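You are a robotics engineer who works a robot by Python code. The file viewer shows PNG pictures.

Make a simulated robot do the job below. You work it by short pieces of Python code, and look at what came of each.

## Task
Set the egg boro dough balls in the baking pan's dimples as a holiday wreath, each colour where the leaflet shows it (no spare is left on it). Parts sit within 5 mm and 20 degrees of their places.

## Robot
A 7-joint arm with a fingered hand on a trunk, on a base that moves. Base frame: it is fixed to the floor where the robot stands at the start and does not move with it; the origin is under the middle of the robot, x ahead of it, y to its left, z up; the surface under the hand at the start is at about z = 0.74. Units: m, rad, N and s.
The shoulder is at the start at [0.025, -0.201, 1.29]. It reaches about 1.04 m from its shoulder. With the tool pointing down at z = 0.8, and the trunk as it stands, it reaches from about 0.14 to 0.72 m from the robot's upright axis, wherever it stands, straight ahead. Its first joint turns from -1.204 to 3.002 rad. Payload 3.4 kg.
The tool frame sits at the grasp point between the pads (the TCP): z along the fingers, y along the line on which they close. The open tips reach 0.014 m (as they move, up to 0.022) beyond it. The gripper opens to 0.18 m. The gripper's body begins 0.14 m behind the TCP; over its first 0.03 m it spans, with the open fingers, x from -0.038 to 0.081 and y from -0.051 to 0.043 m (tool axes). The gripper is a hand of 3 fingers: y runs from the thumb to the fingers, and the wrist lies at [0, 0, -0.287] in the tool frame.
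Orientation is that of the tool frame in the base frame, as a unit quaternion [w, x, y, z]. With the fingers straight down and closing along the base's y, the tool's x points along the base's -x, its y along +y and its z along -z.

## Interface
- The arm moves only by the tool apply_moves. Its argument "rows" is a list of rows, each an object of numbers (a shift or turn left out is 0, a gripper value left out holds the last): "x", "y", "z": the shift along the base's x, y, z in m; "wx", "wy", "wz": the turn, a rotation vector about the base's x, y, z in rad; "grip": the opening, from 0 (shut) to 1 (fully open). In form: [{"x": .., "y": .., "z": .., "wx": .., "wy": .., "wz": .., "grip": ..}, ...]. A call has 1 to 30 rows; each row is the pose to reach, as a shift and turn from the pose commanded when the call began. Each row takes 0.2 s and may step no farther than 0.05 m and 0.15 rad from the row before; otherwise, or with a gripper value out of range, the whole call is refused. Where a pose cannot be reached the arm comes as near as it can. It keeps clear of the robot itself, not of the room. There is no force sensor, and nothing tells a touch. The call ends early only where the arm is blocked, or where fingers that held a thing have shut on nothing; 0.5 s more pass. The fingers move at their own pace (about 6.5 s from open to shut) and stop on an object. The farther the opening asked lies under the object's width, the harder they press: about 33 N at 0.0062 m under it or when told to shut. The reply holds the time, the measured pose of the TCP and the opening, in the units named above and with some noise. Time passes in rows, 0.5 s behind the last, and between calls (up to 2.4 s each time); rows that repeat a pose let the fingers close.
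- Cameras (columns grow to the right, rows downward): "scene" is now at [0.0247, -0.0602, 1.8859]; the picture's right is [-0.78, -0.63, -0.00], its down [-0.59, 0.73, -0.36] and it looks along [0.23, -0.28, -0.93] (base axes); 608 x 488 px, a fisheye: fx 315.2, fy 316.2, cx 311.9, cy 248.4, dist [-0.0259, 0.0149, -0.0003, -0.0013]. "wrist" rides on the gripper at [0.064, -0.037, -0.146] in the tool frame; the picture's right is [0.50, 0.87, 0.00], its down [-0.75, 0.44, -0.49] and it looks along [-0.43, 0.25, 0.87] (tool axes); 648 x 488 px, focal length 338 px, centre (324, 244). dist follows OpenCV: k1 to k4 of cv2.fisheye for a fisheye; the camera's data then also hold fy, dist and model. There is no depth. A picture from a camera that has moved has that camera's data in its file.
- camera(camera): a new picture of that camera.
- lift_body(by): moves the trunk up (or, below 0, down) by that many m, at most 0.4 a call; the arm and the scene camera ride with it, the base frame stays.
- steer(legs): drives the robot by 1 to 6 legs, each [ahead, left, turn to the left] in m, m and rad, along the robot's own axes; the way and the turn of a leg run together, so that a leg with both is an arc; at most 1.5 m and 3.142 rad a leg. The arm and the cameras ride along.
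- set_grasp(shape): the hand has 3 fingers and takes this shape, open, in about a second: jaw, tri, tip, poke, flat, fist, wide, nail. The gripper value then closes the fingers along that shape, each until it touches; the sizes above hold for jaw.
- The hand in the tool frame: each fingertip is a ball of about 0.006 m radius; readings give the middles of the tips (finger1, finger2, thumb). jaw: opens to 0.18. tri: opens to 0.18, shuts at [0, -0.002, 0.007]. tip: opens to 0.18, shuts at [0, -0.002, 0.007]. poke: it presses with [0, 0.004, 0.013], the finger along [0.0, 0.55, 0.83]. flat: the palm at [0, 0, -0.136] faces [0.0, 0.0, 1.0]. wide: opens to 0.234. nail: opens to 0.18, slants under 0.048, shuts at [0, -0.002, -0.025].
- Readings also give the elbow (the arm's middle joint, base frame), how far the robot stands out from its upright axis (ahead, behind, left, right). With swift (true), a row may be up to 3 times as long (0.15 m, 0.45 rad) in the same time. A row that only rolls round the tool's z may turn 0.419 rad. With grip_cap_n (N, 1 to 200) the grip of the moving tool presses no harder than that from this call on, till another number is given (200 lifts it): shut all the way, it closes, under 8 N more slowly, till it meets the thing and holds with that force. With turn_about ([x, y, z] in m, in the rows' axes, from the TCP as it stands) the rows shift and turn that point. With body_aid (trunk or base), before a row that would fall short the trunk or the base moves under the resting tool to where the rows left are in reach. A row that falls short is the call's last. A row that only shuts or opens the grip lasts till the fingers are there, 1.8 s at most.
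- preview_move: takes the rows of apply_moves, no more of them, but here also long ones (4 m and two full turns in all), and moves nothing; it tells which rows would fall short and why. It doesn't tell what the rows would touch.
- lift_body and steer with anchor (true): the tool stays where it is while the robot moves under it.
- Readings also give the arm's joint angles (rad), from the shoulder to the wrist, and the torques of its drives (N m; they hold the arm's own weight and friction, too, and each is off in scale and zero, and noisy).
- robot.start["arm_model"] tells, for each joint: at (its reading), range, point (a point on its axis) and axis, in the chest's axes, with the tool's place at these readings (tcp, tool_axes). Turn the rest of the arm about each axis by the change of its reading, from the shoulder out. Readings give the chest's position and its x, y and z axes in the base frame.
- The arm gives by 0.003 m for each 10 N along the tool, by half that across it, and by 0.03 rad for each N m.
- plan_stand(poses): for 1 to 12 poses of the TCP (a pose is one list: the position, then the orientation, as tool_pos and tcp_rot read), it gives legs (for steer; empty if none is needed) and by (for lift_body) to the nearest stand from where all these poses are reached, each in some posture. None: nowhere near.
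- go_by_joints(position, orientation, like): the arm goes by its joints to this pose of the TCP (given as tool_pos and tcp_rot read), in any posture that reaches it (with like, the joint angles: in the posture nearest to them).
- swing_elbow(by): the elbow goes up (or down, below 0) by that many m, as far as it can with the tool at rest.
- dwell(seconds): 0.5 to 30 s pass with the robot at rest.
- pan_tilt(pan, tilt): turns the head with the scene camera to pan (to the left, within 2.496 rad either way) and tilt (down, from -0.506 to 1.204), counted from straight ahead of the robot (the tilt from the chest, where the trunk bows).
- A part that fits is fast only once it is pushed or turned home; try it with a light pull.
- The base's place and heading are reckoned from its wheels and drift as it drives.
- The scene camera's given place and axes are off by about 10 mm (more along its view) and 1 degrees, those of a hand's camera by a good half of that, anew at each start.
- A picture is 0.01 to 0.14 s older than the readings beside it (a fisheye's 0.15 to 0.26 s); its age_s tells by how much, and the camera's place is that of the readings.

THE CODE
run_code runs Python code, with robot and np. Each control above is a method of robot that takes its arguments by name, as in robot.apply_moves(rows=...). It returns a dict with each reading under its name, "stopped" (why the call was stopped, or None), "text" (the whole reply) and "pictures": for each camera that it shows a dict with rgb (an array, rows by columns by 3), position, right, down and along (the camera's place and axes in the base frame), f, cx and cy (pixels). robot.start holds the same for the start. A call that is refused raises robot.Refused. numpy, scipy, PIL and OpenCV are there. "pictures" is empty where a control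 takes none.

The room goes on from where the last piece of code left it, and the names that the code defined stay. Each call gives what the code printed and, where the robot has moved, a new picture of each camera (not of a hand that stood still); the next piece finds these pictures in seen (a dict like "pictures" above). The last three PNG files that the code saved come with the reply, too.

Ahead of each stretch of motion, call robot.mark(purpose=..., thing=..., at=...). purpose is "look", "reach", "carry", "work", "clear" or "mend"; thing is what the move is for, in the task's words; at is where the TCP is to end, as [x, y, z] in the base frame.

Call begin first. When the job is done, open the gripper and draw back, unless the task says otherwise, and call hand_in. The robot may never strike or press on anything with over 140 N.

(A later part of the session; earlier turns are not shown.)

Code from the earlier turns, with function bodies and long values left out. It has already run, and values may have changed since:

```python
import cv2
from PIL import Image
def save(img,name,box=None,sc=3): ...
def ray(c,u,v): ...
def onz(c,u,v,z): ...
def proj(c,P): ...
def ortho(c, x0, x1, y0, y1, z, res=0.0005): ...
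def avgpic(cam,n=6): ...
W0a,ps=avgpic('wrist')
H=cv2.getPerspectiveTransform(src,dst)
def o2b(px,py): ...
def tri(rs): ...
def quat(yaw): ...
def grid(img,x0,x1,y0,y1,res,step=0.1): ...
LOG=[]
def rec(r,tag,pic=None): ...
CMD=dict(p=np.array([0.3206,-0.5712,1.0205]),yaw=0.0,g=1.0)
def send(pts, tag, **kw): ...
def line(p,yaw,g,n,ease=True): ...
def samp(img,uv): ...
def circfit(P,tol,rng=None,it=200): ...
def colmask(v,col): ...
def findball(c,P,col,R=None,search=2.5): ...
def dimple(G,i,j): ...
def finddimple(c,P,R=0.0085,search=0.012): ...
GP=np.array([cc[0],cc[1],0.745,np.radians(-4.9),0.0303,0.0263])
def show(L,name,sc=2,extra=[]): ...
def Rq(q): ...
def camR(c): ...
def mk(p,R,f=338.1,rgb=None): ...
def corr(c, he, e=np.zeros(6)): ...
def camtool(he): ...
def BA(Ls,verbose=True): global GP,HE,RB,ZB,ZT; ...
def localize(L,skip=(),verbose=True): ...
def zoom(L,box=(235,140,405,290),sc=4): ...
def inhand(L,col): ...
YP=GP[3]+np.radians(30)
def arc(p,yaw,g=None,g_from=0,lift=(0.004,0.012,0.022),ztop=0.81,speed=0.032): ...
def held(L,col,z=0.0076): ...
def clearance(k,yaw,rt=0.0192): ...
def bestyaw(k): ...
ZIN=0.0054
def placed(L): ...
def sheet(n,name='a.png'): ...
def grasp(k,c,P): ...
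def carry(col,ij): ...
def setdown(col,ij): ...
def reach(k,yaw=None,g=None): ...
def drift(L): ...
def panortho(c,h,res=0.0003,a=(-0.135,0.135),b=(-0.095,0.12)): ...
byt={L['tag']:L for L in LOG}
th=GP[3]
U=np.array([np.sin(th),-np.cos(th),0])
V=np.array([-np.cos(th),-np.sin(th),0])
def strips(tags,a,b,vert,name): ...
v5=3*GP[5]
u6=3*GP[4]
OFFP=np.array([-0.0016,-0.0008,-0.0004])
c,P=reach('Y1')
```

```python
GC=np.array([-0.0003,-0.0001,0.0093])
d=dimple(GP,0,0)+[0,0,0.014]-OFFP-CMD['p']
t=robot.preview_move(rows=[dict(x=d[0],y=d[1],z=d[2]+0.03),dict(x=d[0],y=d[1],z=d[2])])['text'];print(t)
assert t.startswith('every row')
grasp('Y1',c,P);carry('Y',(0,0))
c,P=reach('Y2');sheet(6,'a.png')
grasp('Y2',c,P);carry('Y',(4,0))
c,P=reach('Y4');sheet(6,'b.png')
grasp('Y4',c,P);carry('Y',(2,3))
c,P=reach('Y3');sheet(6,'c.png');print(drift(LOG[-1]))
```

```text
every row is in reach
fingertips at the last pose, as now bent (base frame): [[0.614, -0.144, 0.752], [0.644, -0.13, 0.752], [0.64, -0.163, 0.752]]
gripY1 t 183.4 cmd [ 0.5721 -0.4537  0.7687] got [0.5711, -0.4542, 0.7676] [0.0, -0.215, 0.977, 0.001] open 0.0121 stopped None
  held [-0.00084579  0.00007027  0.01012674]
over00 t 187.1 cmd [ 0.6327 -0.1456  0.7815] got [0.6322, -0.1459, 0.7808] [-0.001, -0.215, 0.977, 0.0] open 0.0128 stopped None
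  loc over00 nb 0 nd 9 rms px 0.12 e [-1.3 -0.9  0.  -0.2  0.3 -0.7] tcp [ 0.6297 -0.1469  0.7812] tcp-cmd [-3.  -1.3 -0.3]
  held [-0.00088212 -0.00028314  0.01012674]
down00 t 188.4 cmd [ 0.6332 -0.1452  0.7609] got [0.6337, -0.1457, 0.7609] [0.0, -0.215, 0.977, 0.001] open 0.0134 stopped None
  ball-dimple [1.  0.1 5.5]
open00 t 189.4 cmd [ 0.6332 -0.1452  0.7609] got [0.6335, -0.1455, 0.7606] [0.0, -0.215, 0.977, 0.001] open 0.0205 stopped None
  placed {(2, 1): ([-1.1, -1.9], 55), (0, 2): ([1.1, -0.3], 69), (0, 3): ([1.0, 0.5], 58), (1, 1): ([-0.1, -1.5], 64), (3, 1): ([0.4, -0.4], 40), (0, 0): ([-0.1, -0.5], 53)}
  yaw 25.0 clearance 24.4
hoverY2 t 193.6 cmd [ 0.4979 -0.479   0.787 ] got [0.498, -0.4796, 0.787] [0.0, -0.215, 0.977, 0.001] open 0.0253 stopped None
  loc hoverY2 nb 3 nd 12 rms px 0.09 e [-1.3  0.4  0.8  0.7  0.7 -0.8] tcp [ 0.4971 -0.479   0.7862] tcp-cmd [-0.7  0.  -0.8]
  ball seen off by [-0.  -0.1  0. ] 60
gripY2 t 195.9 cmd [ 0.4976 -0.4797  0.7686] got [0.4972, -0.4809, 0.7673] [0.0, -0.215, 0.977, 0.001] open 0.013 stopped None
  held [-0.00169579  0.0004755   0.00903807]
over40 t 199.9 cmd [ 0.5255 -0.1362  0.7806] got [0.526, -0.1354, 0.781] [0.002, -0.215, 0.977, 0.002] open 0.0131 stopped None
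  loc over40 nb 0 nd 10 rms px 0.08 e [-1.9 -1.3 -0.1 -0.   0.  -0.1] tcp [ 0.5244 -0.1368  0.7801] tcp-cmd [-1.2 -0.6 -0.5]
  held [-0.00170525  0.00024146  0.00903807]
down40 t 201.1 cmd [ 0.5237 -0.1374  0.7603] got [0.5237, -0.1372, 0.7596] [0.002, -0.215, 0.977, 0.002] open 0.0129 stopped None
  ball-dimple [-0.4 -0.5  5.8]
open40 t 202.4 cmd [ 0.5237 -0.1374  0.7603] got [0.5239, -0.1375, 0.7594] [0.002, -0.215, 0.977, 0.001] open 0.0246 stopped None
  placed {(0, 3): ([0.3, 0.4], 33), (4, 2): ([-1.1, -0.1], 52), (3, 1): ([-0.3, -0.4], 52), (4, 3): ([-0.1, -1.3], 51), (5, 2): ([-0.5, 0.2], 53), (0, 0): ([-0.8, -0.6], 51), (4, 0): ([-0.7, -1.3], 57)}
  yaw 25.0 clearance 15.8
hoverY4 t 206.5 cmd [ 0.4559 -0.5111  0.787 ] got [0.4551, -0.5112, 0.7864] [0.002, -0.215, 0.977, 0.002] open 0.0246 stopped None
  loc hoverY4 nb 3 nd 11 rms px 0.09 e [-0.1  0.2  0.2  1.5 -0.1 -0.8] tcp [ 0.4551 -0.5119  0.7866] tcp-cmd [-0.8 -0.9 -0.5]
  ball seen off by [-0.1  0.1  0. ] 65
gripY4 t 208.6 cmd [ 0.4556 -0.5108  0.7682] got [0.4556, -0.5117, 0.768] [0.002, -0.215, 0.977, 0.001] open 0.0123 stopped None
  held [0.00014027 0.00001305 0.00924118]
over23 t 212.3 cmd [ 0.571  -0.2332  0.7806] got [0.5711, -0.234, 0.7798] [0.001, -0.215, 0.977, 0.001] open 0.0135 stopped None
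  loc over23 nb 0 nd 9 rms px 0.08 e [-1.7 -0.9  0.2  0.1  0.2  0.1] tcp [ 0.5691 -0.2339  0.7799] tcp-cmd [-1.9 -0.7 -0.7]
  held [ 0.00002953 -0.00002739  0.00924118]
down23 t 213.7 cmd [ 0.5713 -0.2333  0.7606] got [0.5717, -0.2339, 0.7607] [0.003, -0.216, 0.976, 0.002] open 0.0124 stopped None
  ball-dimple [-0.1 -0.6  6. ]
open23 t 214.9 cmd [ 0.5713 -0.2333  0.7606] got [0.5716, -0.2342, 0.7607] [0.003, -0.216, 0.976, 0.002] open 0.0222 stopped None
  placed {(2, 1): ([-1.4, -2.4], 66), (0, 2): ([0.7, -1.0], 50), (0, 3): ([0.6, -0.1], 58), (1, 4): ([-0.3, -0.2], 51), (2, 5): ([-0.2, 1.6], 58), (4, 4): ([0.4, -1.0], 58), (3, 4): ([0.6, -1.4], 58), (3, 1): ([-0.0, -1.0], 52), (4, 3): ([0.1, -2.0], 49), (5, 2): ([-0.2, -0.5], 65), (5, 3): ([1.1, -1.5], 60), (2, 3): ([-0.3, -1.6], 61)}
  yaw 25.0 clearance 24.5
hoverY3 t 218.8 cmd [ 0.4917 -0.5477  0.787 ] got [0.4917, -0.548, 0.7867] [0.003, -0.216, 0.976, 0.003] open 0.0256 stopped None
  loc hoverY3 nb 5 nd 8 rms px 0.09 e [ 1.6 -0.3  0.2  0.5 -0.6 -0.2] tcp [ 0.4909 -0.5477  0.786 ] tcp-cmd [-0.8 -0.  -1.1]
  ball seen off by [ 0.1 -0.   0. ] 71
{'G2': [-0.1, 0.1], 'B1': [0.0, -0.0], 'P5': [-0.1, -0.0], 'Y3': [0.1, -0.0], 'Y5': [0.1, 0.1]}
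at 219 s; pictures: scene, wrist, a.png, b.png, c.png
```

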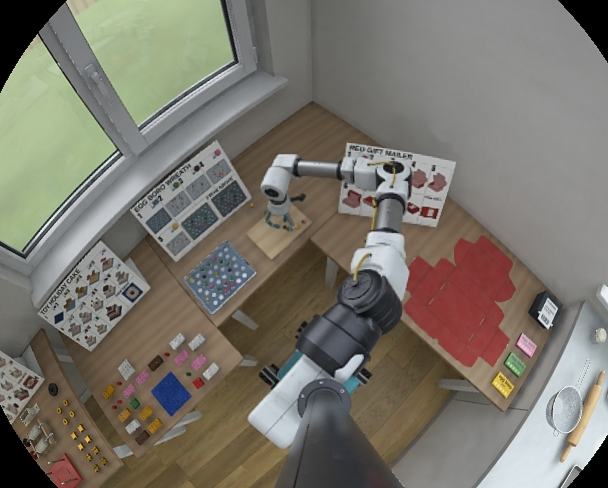

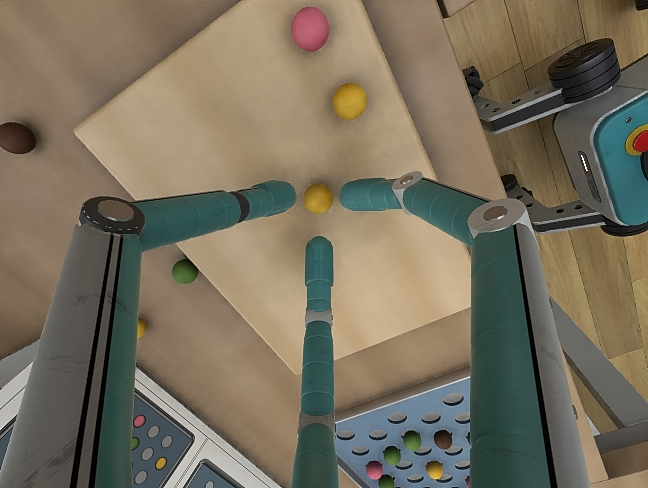

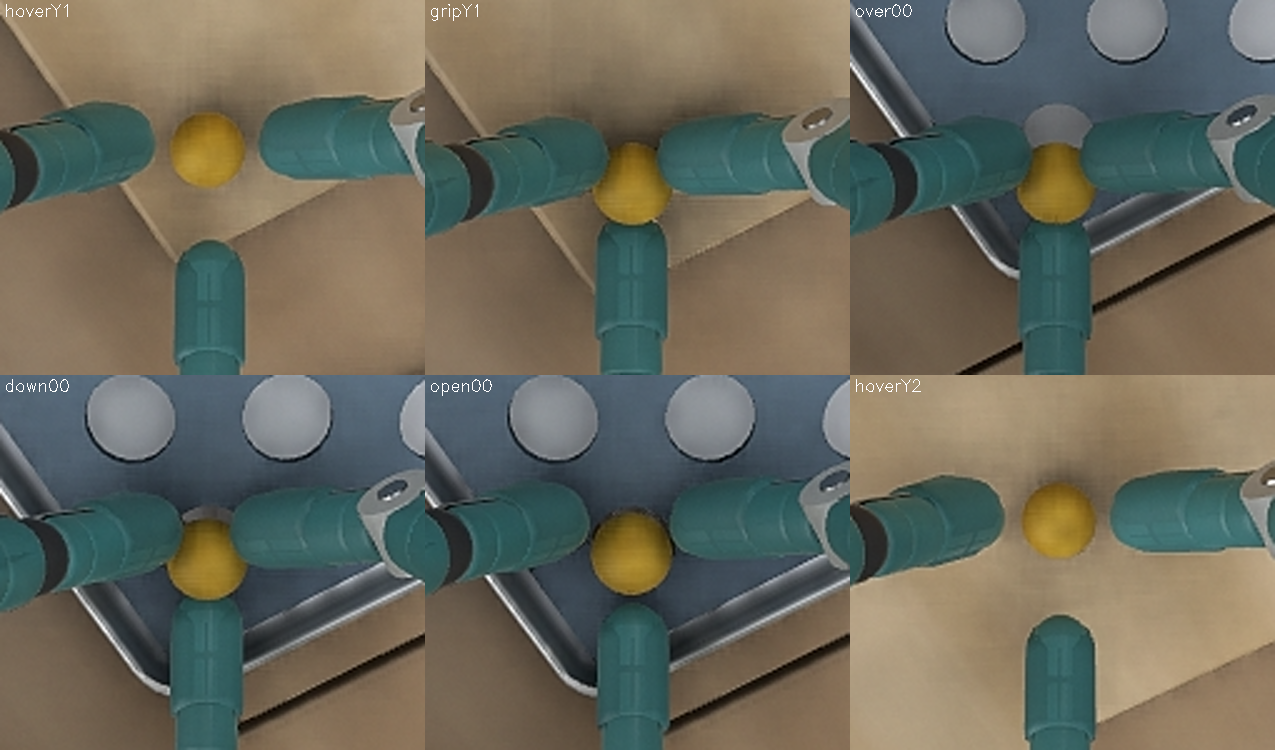

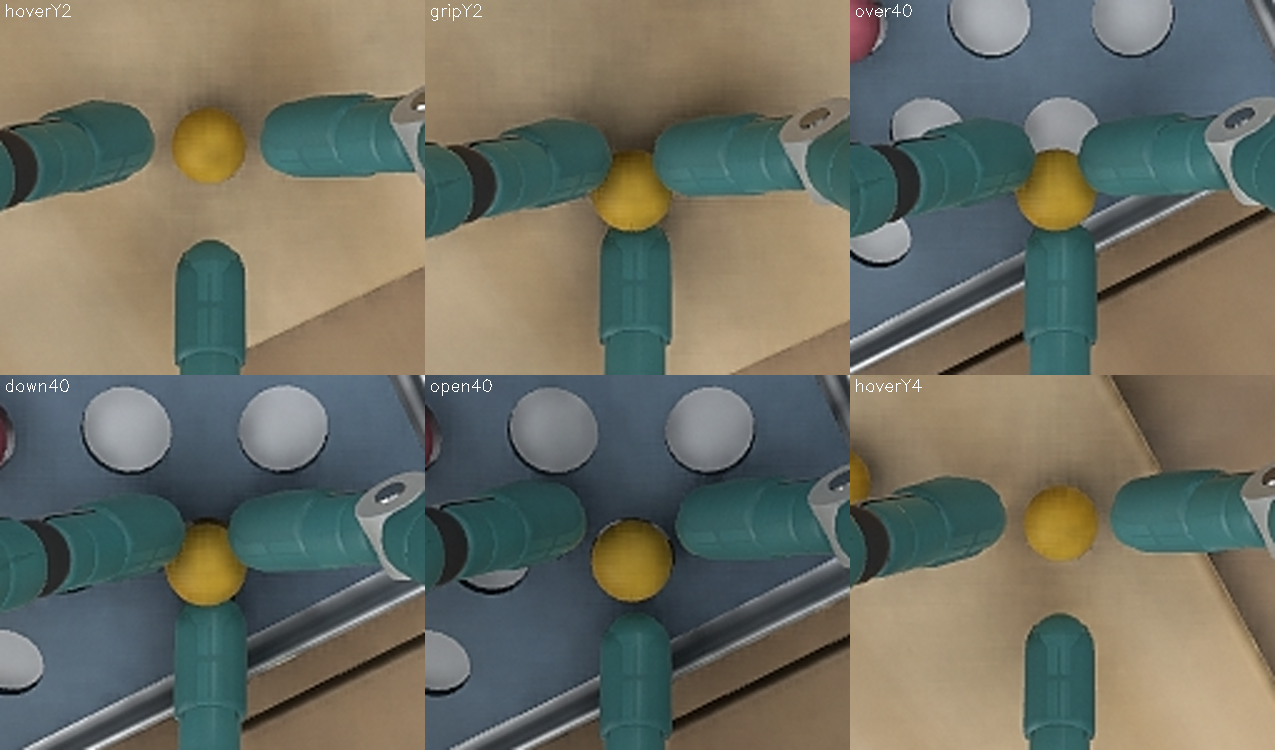

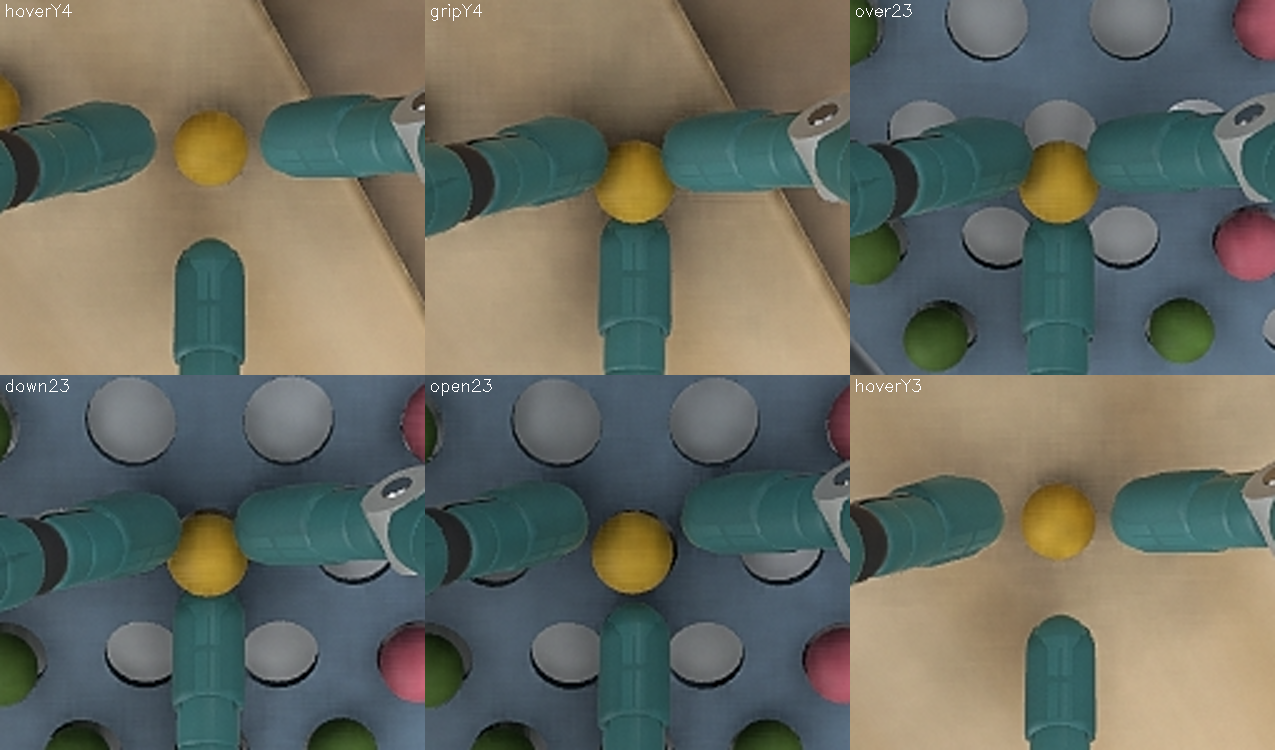

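```python
grasp('Y3',c,P);carry('Y',(0,6))
c,P=reach('Y5')
grasp('Y5',c,P);carry('Y',(4,6));sheet(9,'a.png')
end=np.array([0.485,-0.315,0.92])
robot.mark(purpose='clear',thing='baking pan',at=list(end))
p0=CMD['p'].copy()
pts=[(p0+[0,0,h],YP,None) for h in (0.004,0.012,0.024)]
a=pts[-1][0]
for i in range(1,10):
    t=i/9;w=t*t*(3-2*t);zz=t+0.6*t*(1-t)
    pts.append((np.r_[a[:2]+(end-a)[:2]*w,a[2]+(end[2]-a[2])*zz],YP,1.0 if i>=3 else None))
r=send(pts,'end');L=LOG[-1];c=localize(L);pl=placed(L);print(len(pl),pl,drift(L))
Image.fromarray(panortho(c,ZIN)).save('b.png')
Image.fromarray(cv2.warpPerspective(W0a['rgb'],H,(1100,900),flags=cv2.INTER_CUBIC)).save('c.png')
```

```text
gripY3 t 221.1 cmd [ 0.4915 -0.5484  0.7688] got [0.4905, -0.5482, 0.7675] [0.003, -0.216, 0.976, 0.002] open 0.0138 stopped None
  held [0.00045363 0.00075954 0.00921036]
over06 t 224.4 cmd [ 0.6165 -0.3302  0.7806] got [0.6159, -0.3297, 0.7796] [0.002, -0.216, 0.976, 0.003] open 0.0135 stopped None
  loc over06 nb 0 nd 12 rms px 0.06 e [-0.5  0.4  0.4  0.6 -0.3  0.2] tcp [ 0.6148 -0.3296  0.7809] tcp-cmd [-1.8  0.6  0.2]
  held [0.00023997 0.00106444 0.00921036]
down06 t 225.4 cmd [ 0.6173 -0.3325  0.7596] got [0.6174, -0.3327, 0.76] [0.003, -0.216, 0.976, 0.002] open 0.014 stopped None
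  ball-dimple [ 0.5 -0.9  5.7]
open06 t 226.9 cmd [ 0.6173 -0.3325  0.7596] got [0.6169, -0.3325, 0.7595] [0.003, -0.216, 0.976, 0.002] open 0.0259 stopped None
  placed {(0, 2): ([1.0, -1.8], 59), (0, 3): ([0.9, -0.8], 50), (1, 4): ([-0.4, -1.7], 51), (4, 2): ([-0.1, -2.2], 51), (4, 4): ([0.6, -2.1], 53), (1, 1): ([-0.1, -2.8], 55), (0, 4): ([-0.1, -1.1], 39), (4, 3): ([0.7, -3.2], 48), (5, 3): ([1.3, -2.8], 31), (0, 0): ([-0.1, -1.3], 41), (4, 0): ([-0.3, -2.7], 46), (0, 6): ([-0.0, -1.6], 48)}
  yaw 29.0 clearance 5.3
hoverY5 t 230.5 cmd [ 0.4498 -0.58    0.787 ] got [0.4497, -0.5809, 0.7861] [0.004, -0.248, 0.969, 0.002] open 0.0243 stopped None
  loc hoverY5 nb 4 nd 7 rms px 0.08 e [ 0.2  0.4  0.5  2.7 -0.1  0.6] tcp [ 0.4497 -0.5803  0.7864] tcp-cmd [-0.1 -0.4 -0.6]
  ball seen off by [0.1 0.1 0. ] 71
gripY5 t 232.7 cmd [ 0.4489 -0.5802  0.7683] got [0.4481, -0.5814, 0.7674] [0.003, -0.248, 0.969, 0.003] open 0.0116 stopped None
  held [-0.000488   -0.00041519  0.00905485]
over46 t 236.0 cmd [ 0.5094 -0.3208  0.7806] got [0.508, -0.3205, 0.7803] [-0.001, -0.216, 0.976, 0.002] open 0.0124 stopped None
  loc over46 nb 0 nd 7 rms px 0.05 e [-0.2 -1.  -0.1 -0.8 -0.   0.4] tcp [ 0.5077 -0.3212  0.78  ] tcp-cmd [-1.7 -0.4 -0.6]
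  held [-0.00037699 -0.00019452  0.00905485]
down46 t 237.0 cmd [ 0.5091 -0.3212  0.7604] got [0.5067, -0.322, 0.7602] [-0.001, -0.216, 0.976, 0.002] open 0.0124 stopped None
  ball-dimple [-0.2 -0.2  6. ]
open46 t 238.7 cmd [ 0.5091 -0.3212  0.7604] got [0.5085, -0.3221, 0.76] [-0.001, -0.216, 0.976, 0.002] open 0.0203 stopped None
  placed {(2, 1): ([-1.8, -2.7], 65), (0, 2): ([0.1, -1.9], 57), (0, 3): ([-0.5, -1.3], 46), (1, 4): ([-0.7, -0.7], 50), (2, 5): ([-0.6, 1.0], 48), (4, 2): ([-1.0, -2.0], 58), (4, 4): ([-0.5, -1.6], 54), (0, 4): ([-0.8, -1.0], 43), (3, 1): ([-0.5, -1.6], 41), (4, 3): ([-0.2, -2.6], 61), (5, 2): ([-0.7, -1.1], 39), (5, 3): ([0.4, -2.3], 56), (4, 0): ([-0.9, -2.4], 52), (0, 6): ([-0.8, -1.9], 43), (4, 6): ([0.1, -1.1], 41)}
end t 241.5 cmd [ 0.485 -0.315  0.92 ] got [0.4845, -0.3157, 0.9205] [0.0, -0.216, 0.976, 0.002] open 0.1801 stopped None
  loc end nb 0 nd 20 rms px 0.05 e [-0.3 -0.5  0.5 -0.1  0.2  0.3] tcp [ 0.484  -0.3161  0.9192] tcp-cmd [-1.  -1.1 -0.8]
19 {(2, 1): ([-1.7, -2.4], 66), (0, 2): ([0.7, -1.1], 61), (0, 3): ([-0.8, -0.8], 50), (1, 4): ([-0.6, -0.5], 64), (2, 5): ([-0.4, 1.2], 55), (4, 2): ([-1.0, -1.1], 70), (4, 4): ([-0.7, -1.6], 66), (1, 1): ([-0.5, -2.1], 69), (3, 4): ([0.3, -1.7], 63), (0, 4): ([-1.0, -1.4], 59), (3, 1): ([-0.9, -1.9], 59), (4, 3): ([-0.2, -2.3], 55), (5, 2): ([-0.8, -1.5], 60), (5, 3): ([-0.4, -1.8], 54), (0, 0): ([-0.8, -1.3], 66), (4, 0): ([-1.1, -2.4], 57), (2, 3): ([-1.4, -1.5], 49), (0, 6): ([-0.5, -1.8], 61), (4, 6): ([-0.3, -0.4], 59)} {}
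at 242 s; pictures: scene, wrist, a.png, b.png, c.png
```

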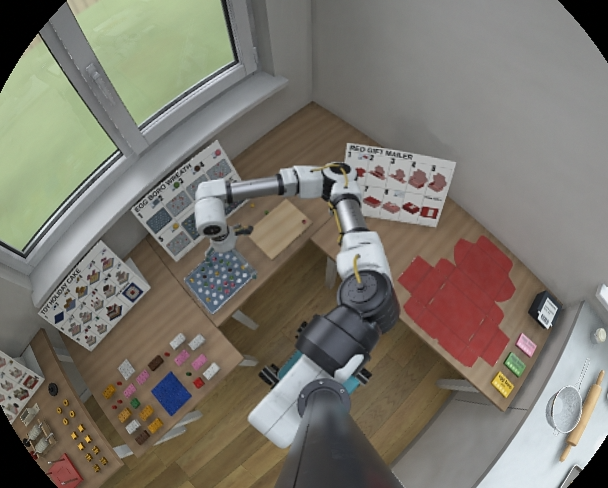

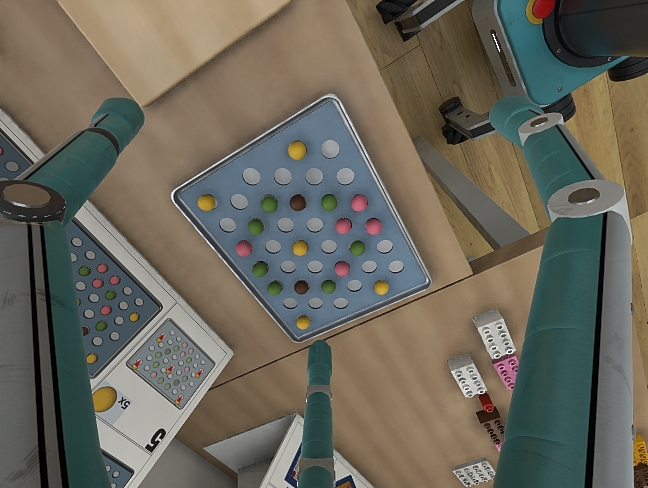

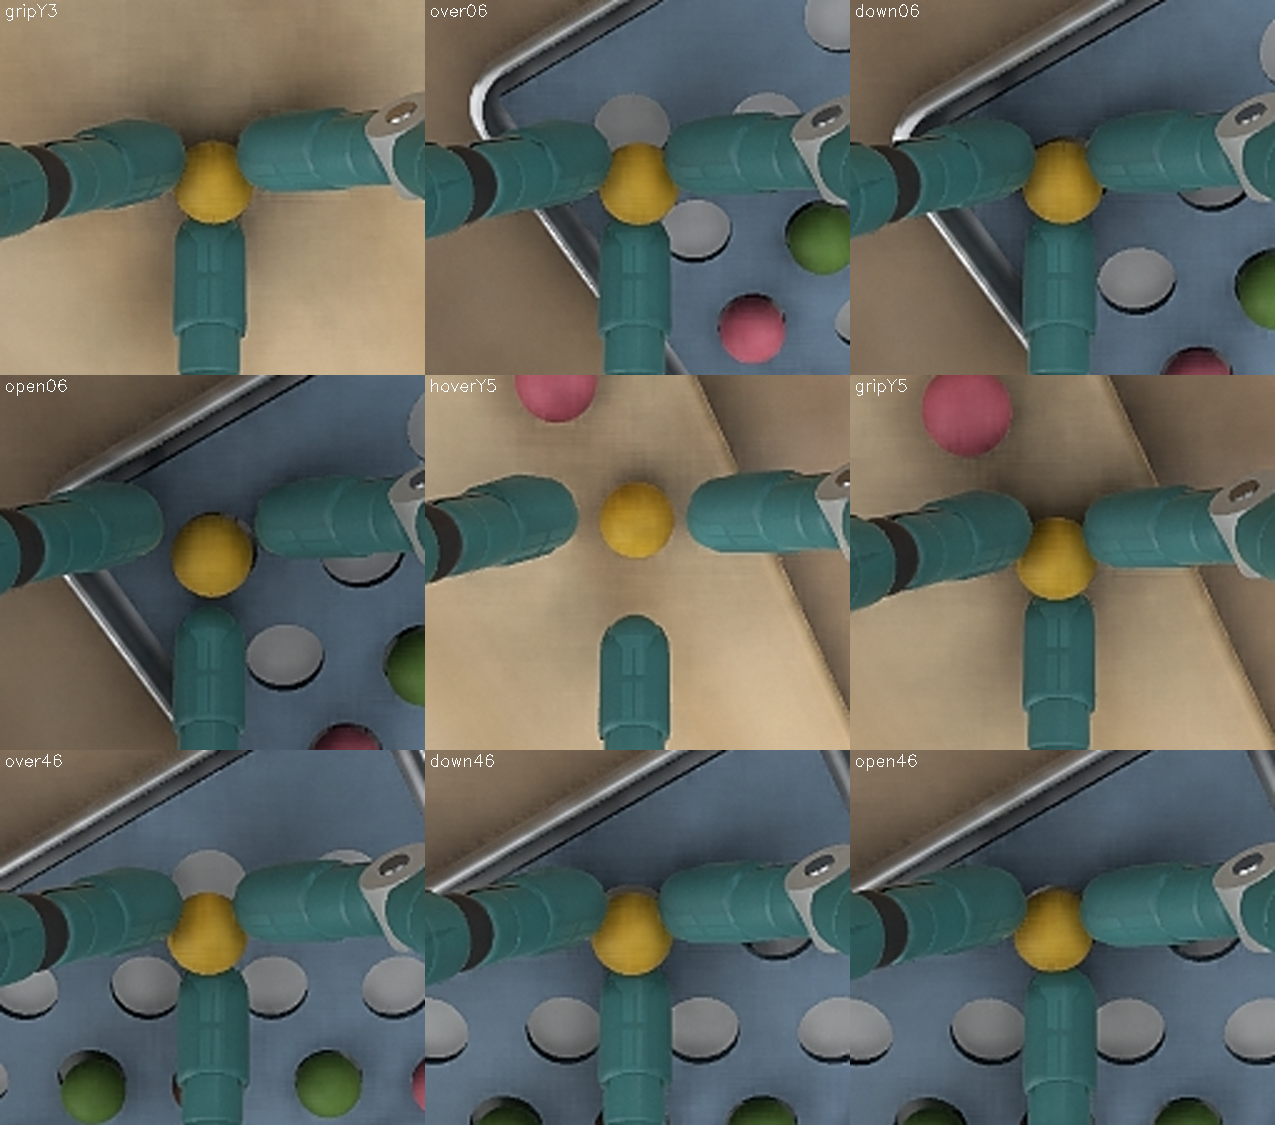

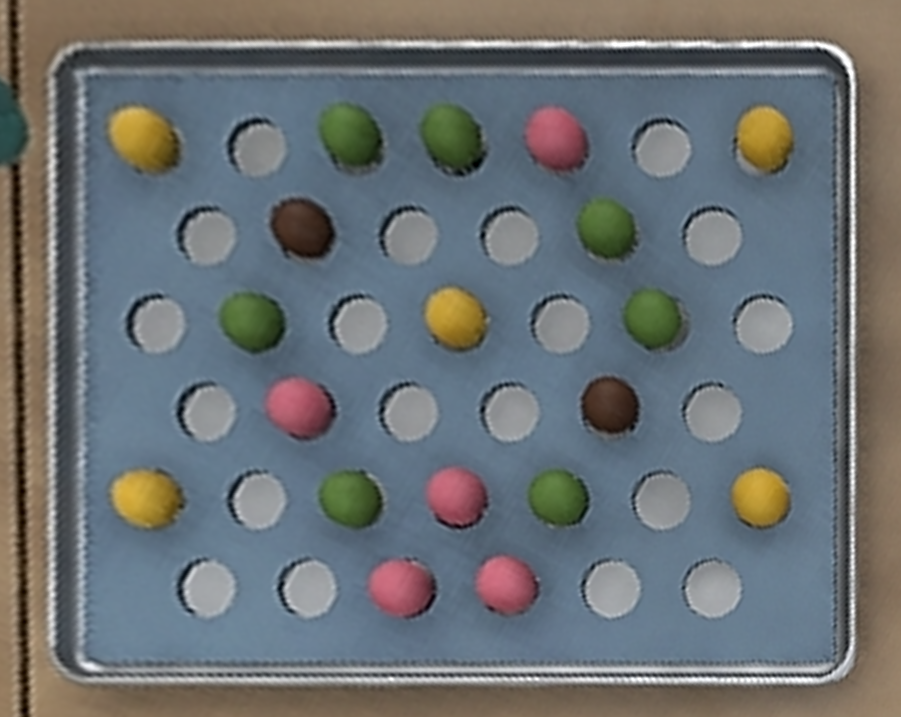

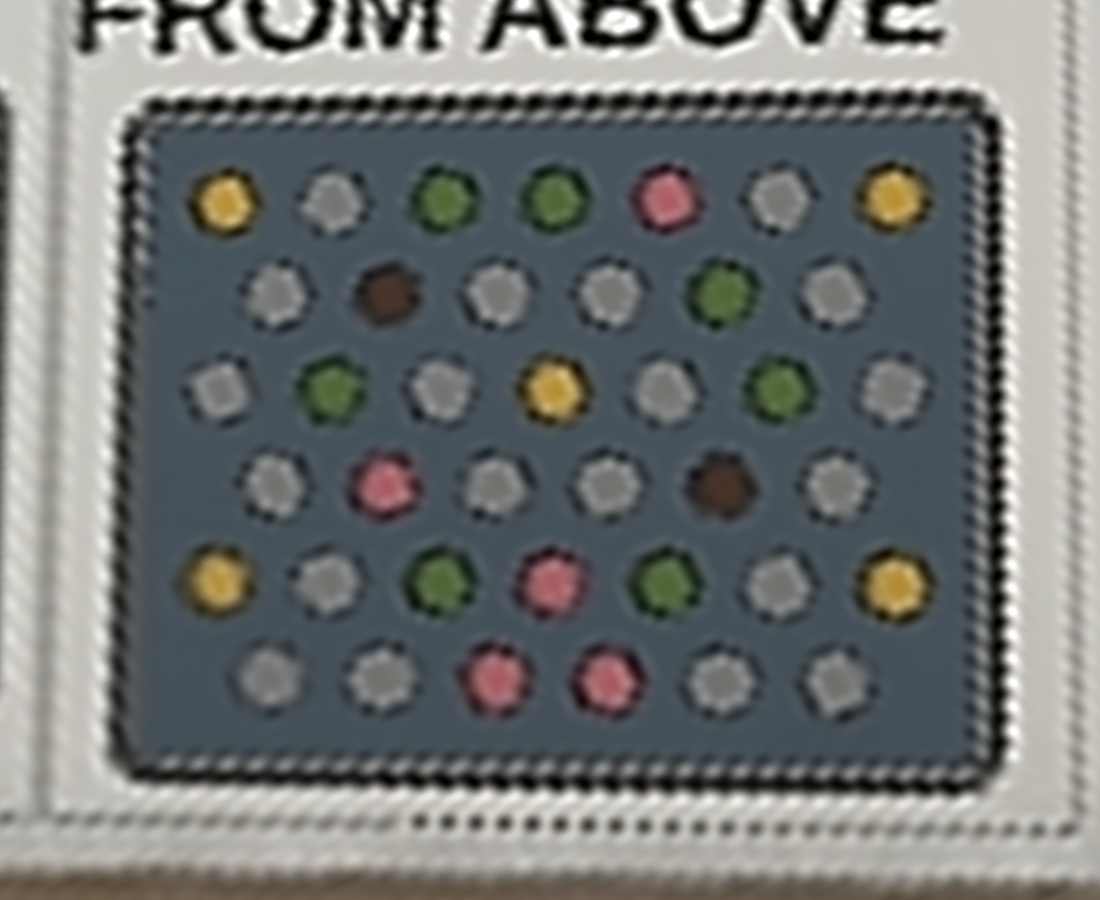

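Request:
hand_in()

```text
Handed in.
```

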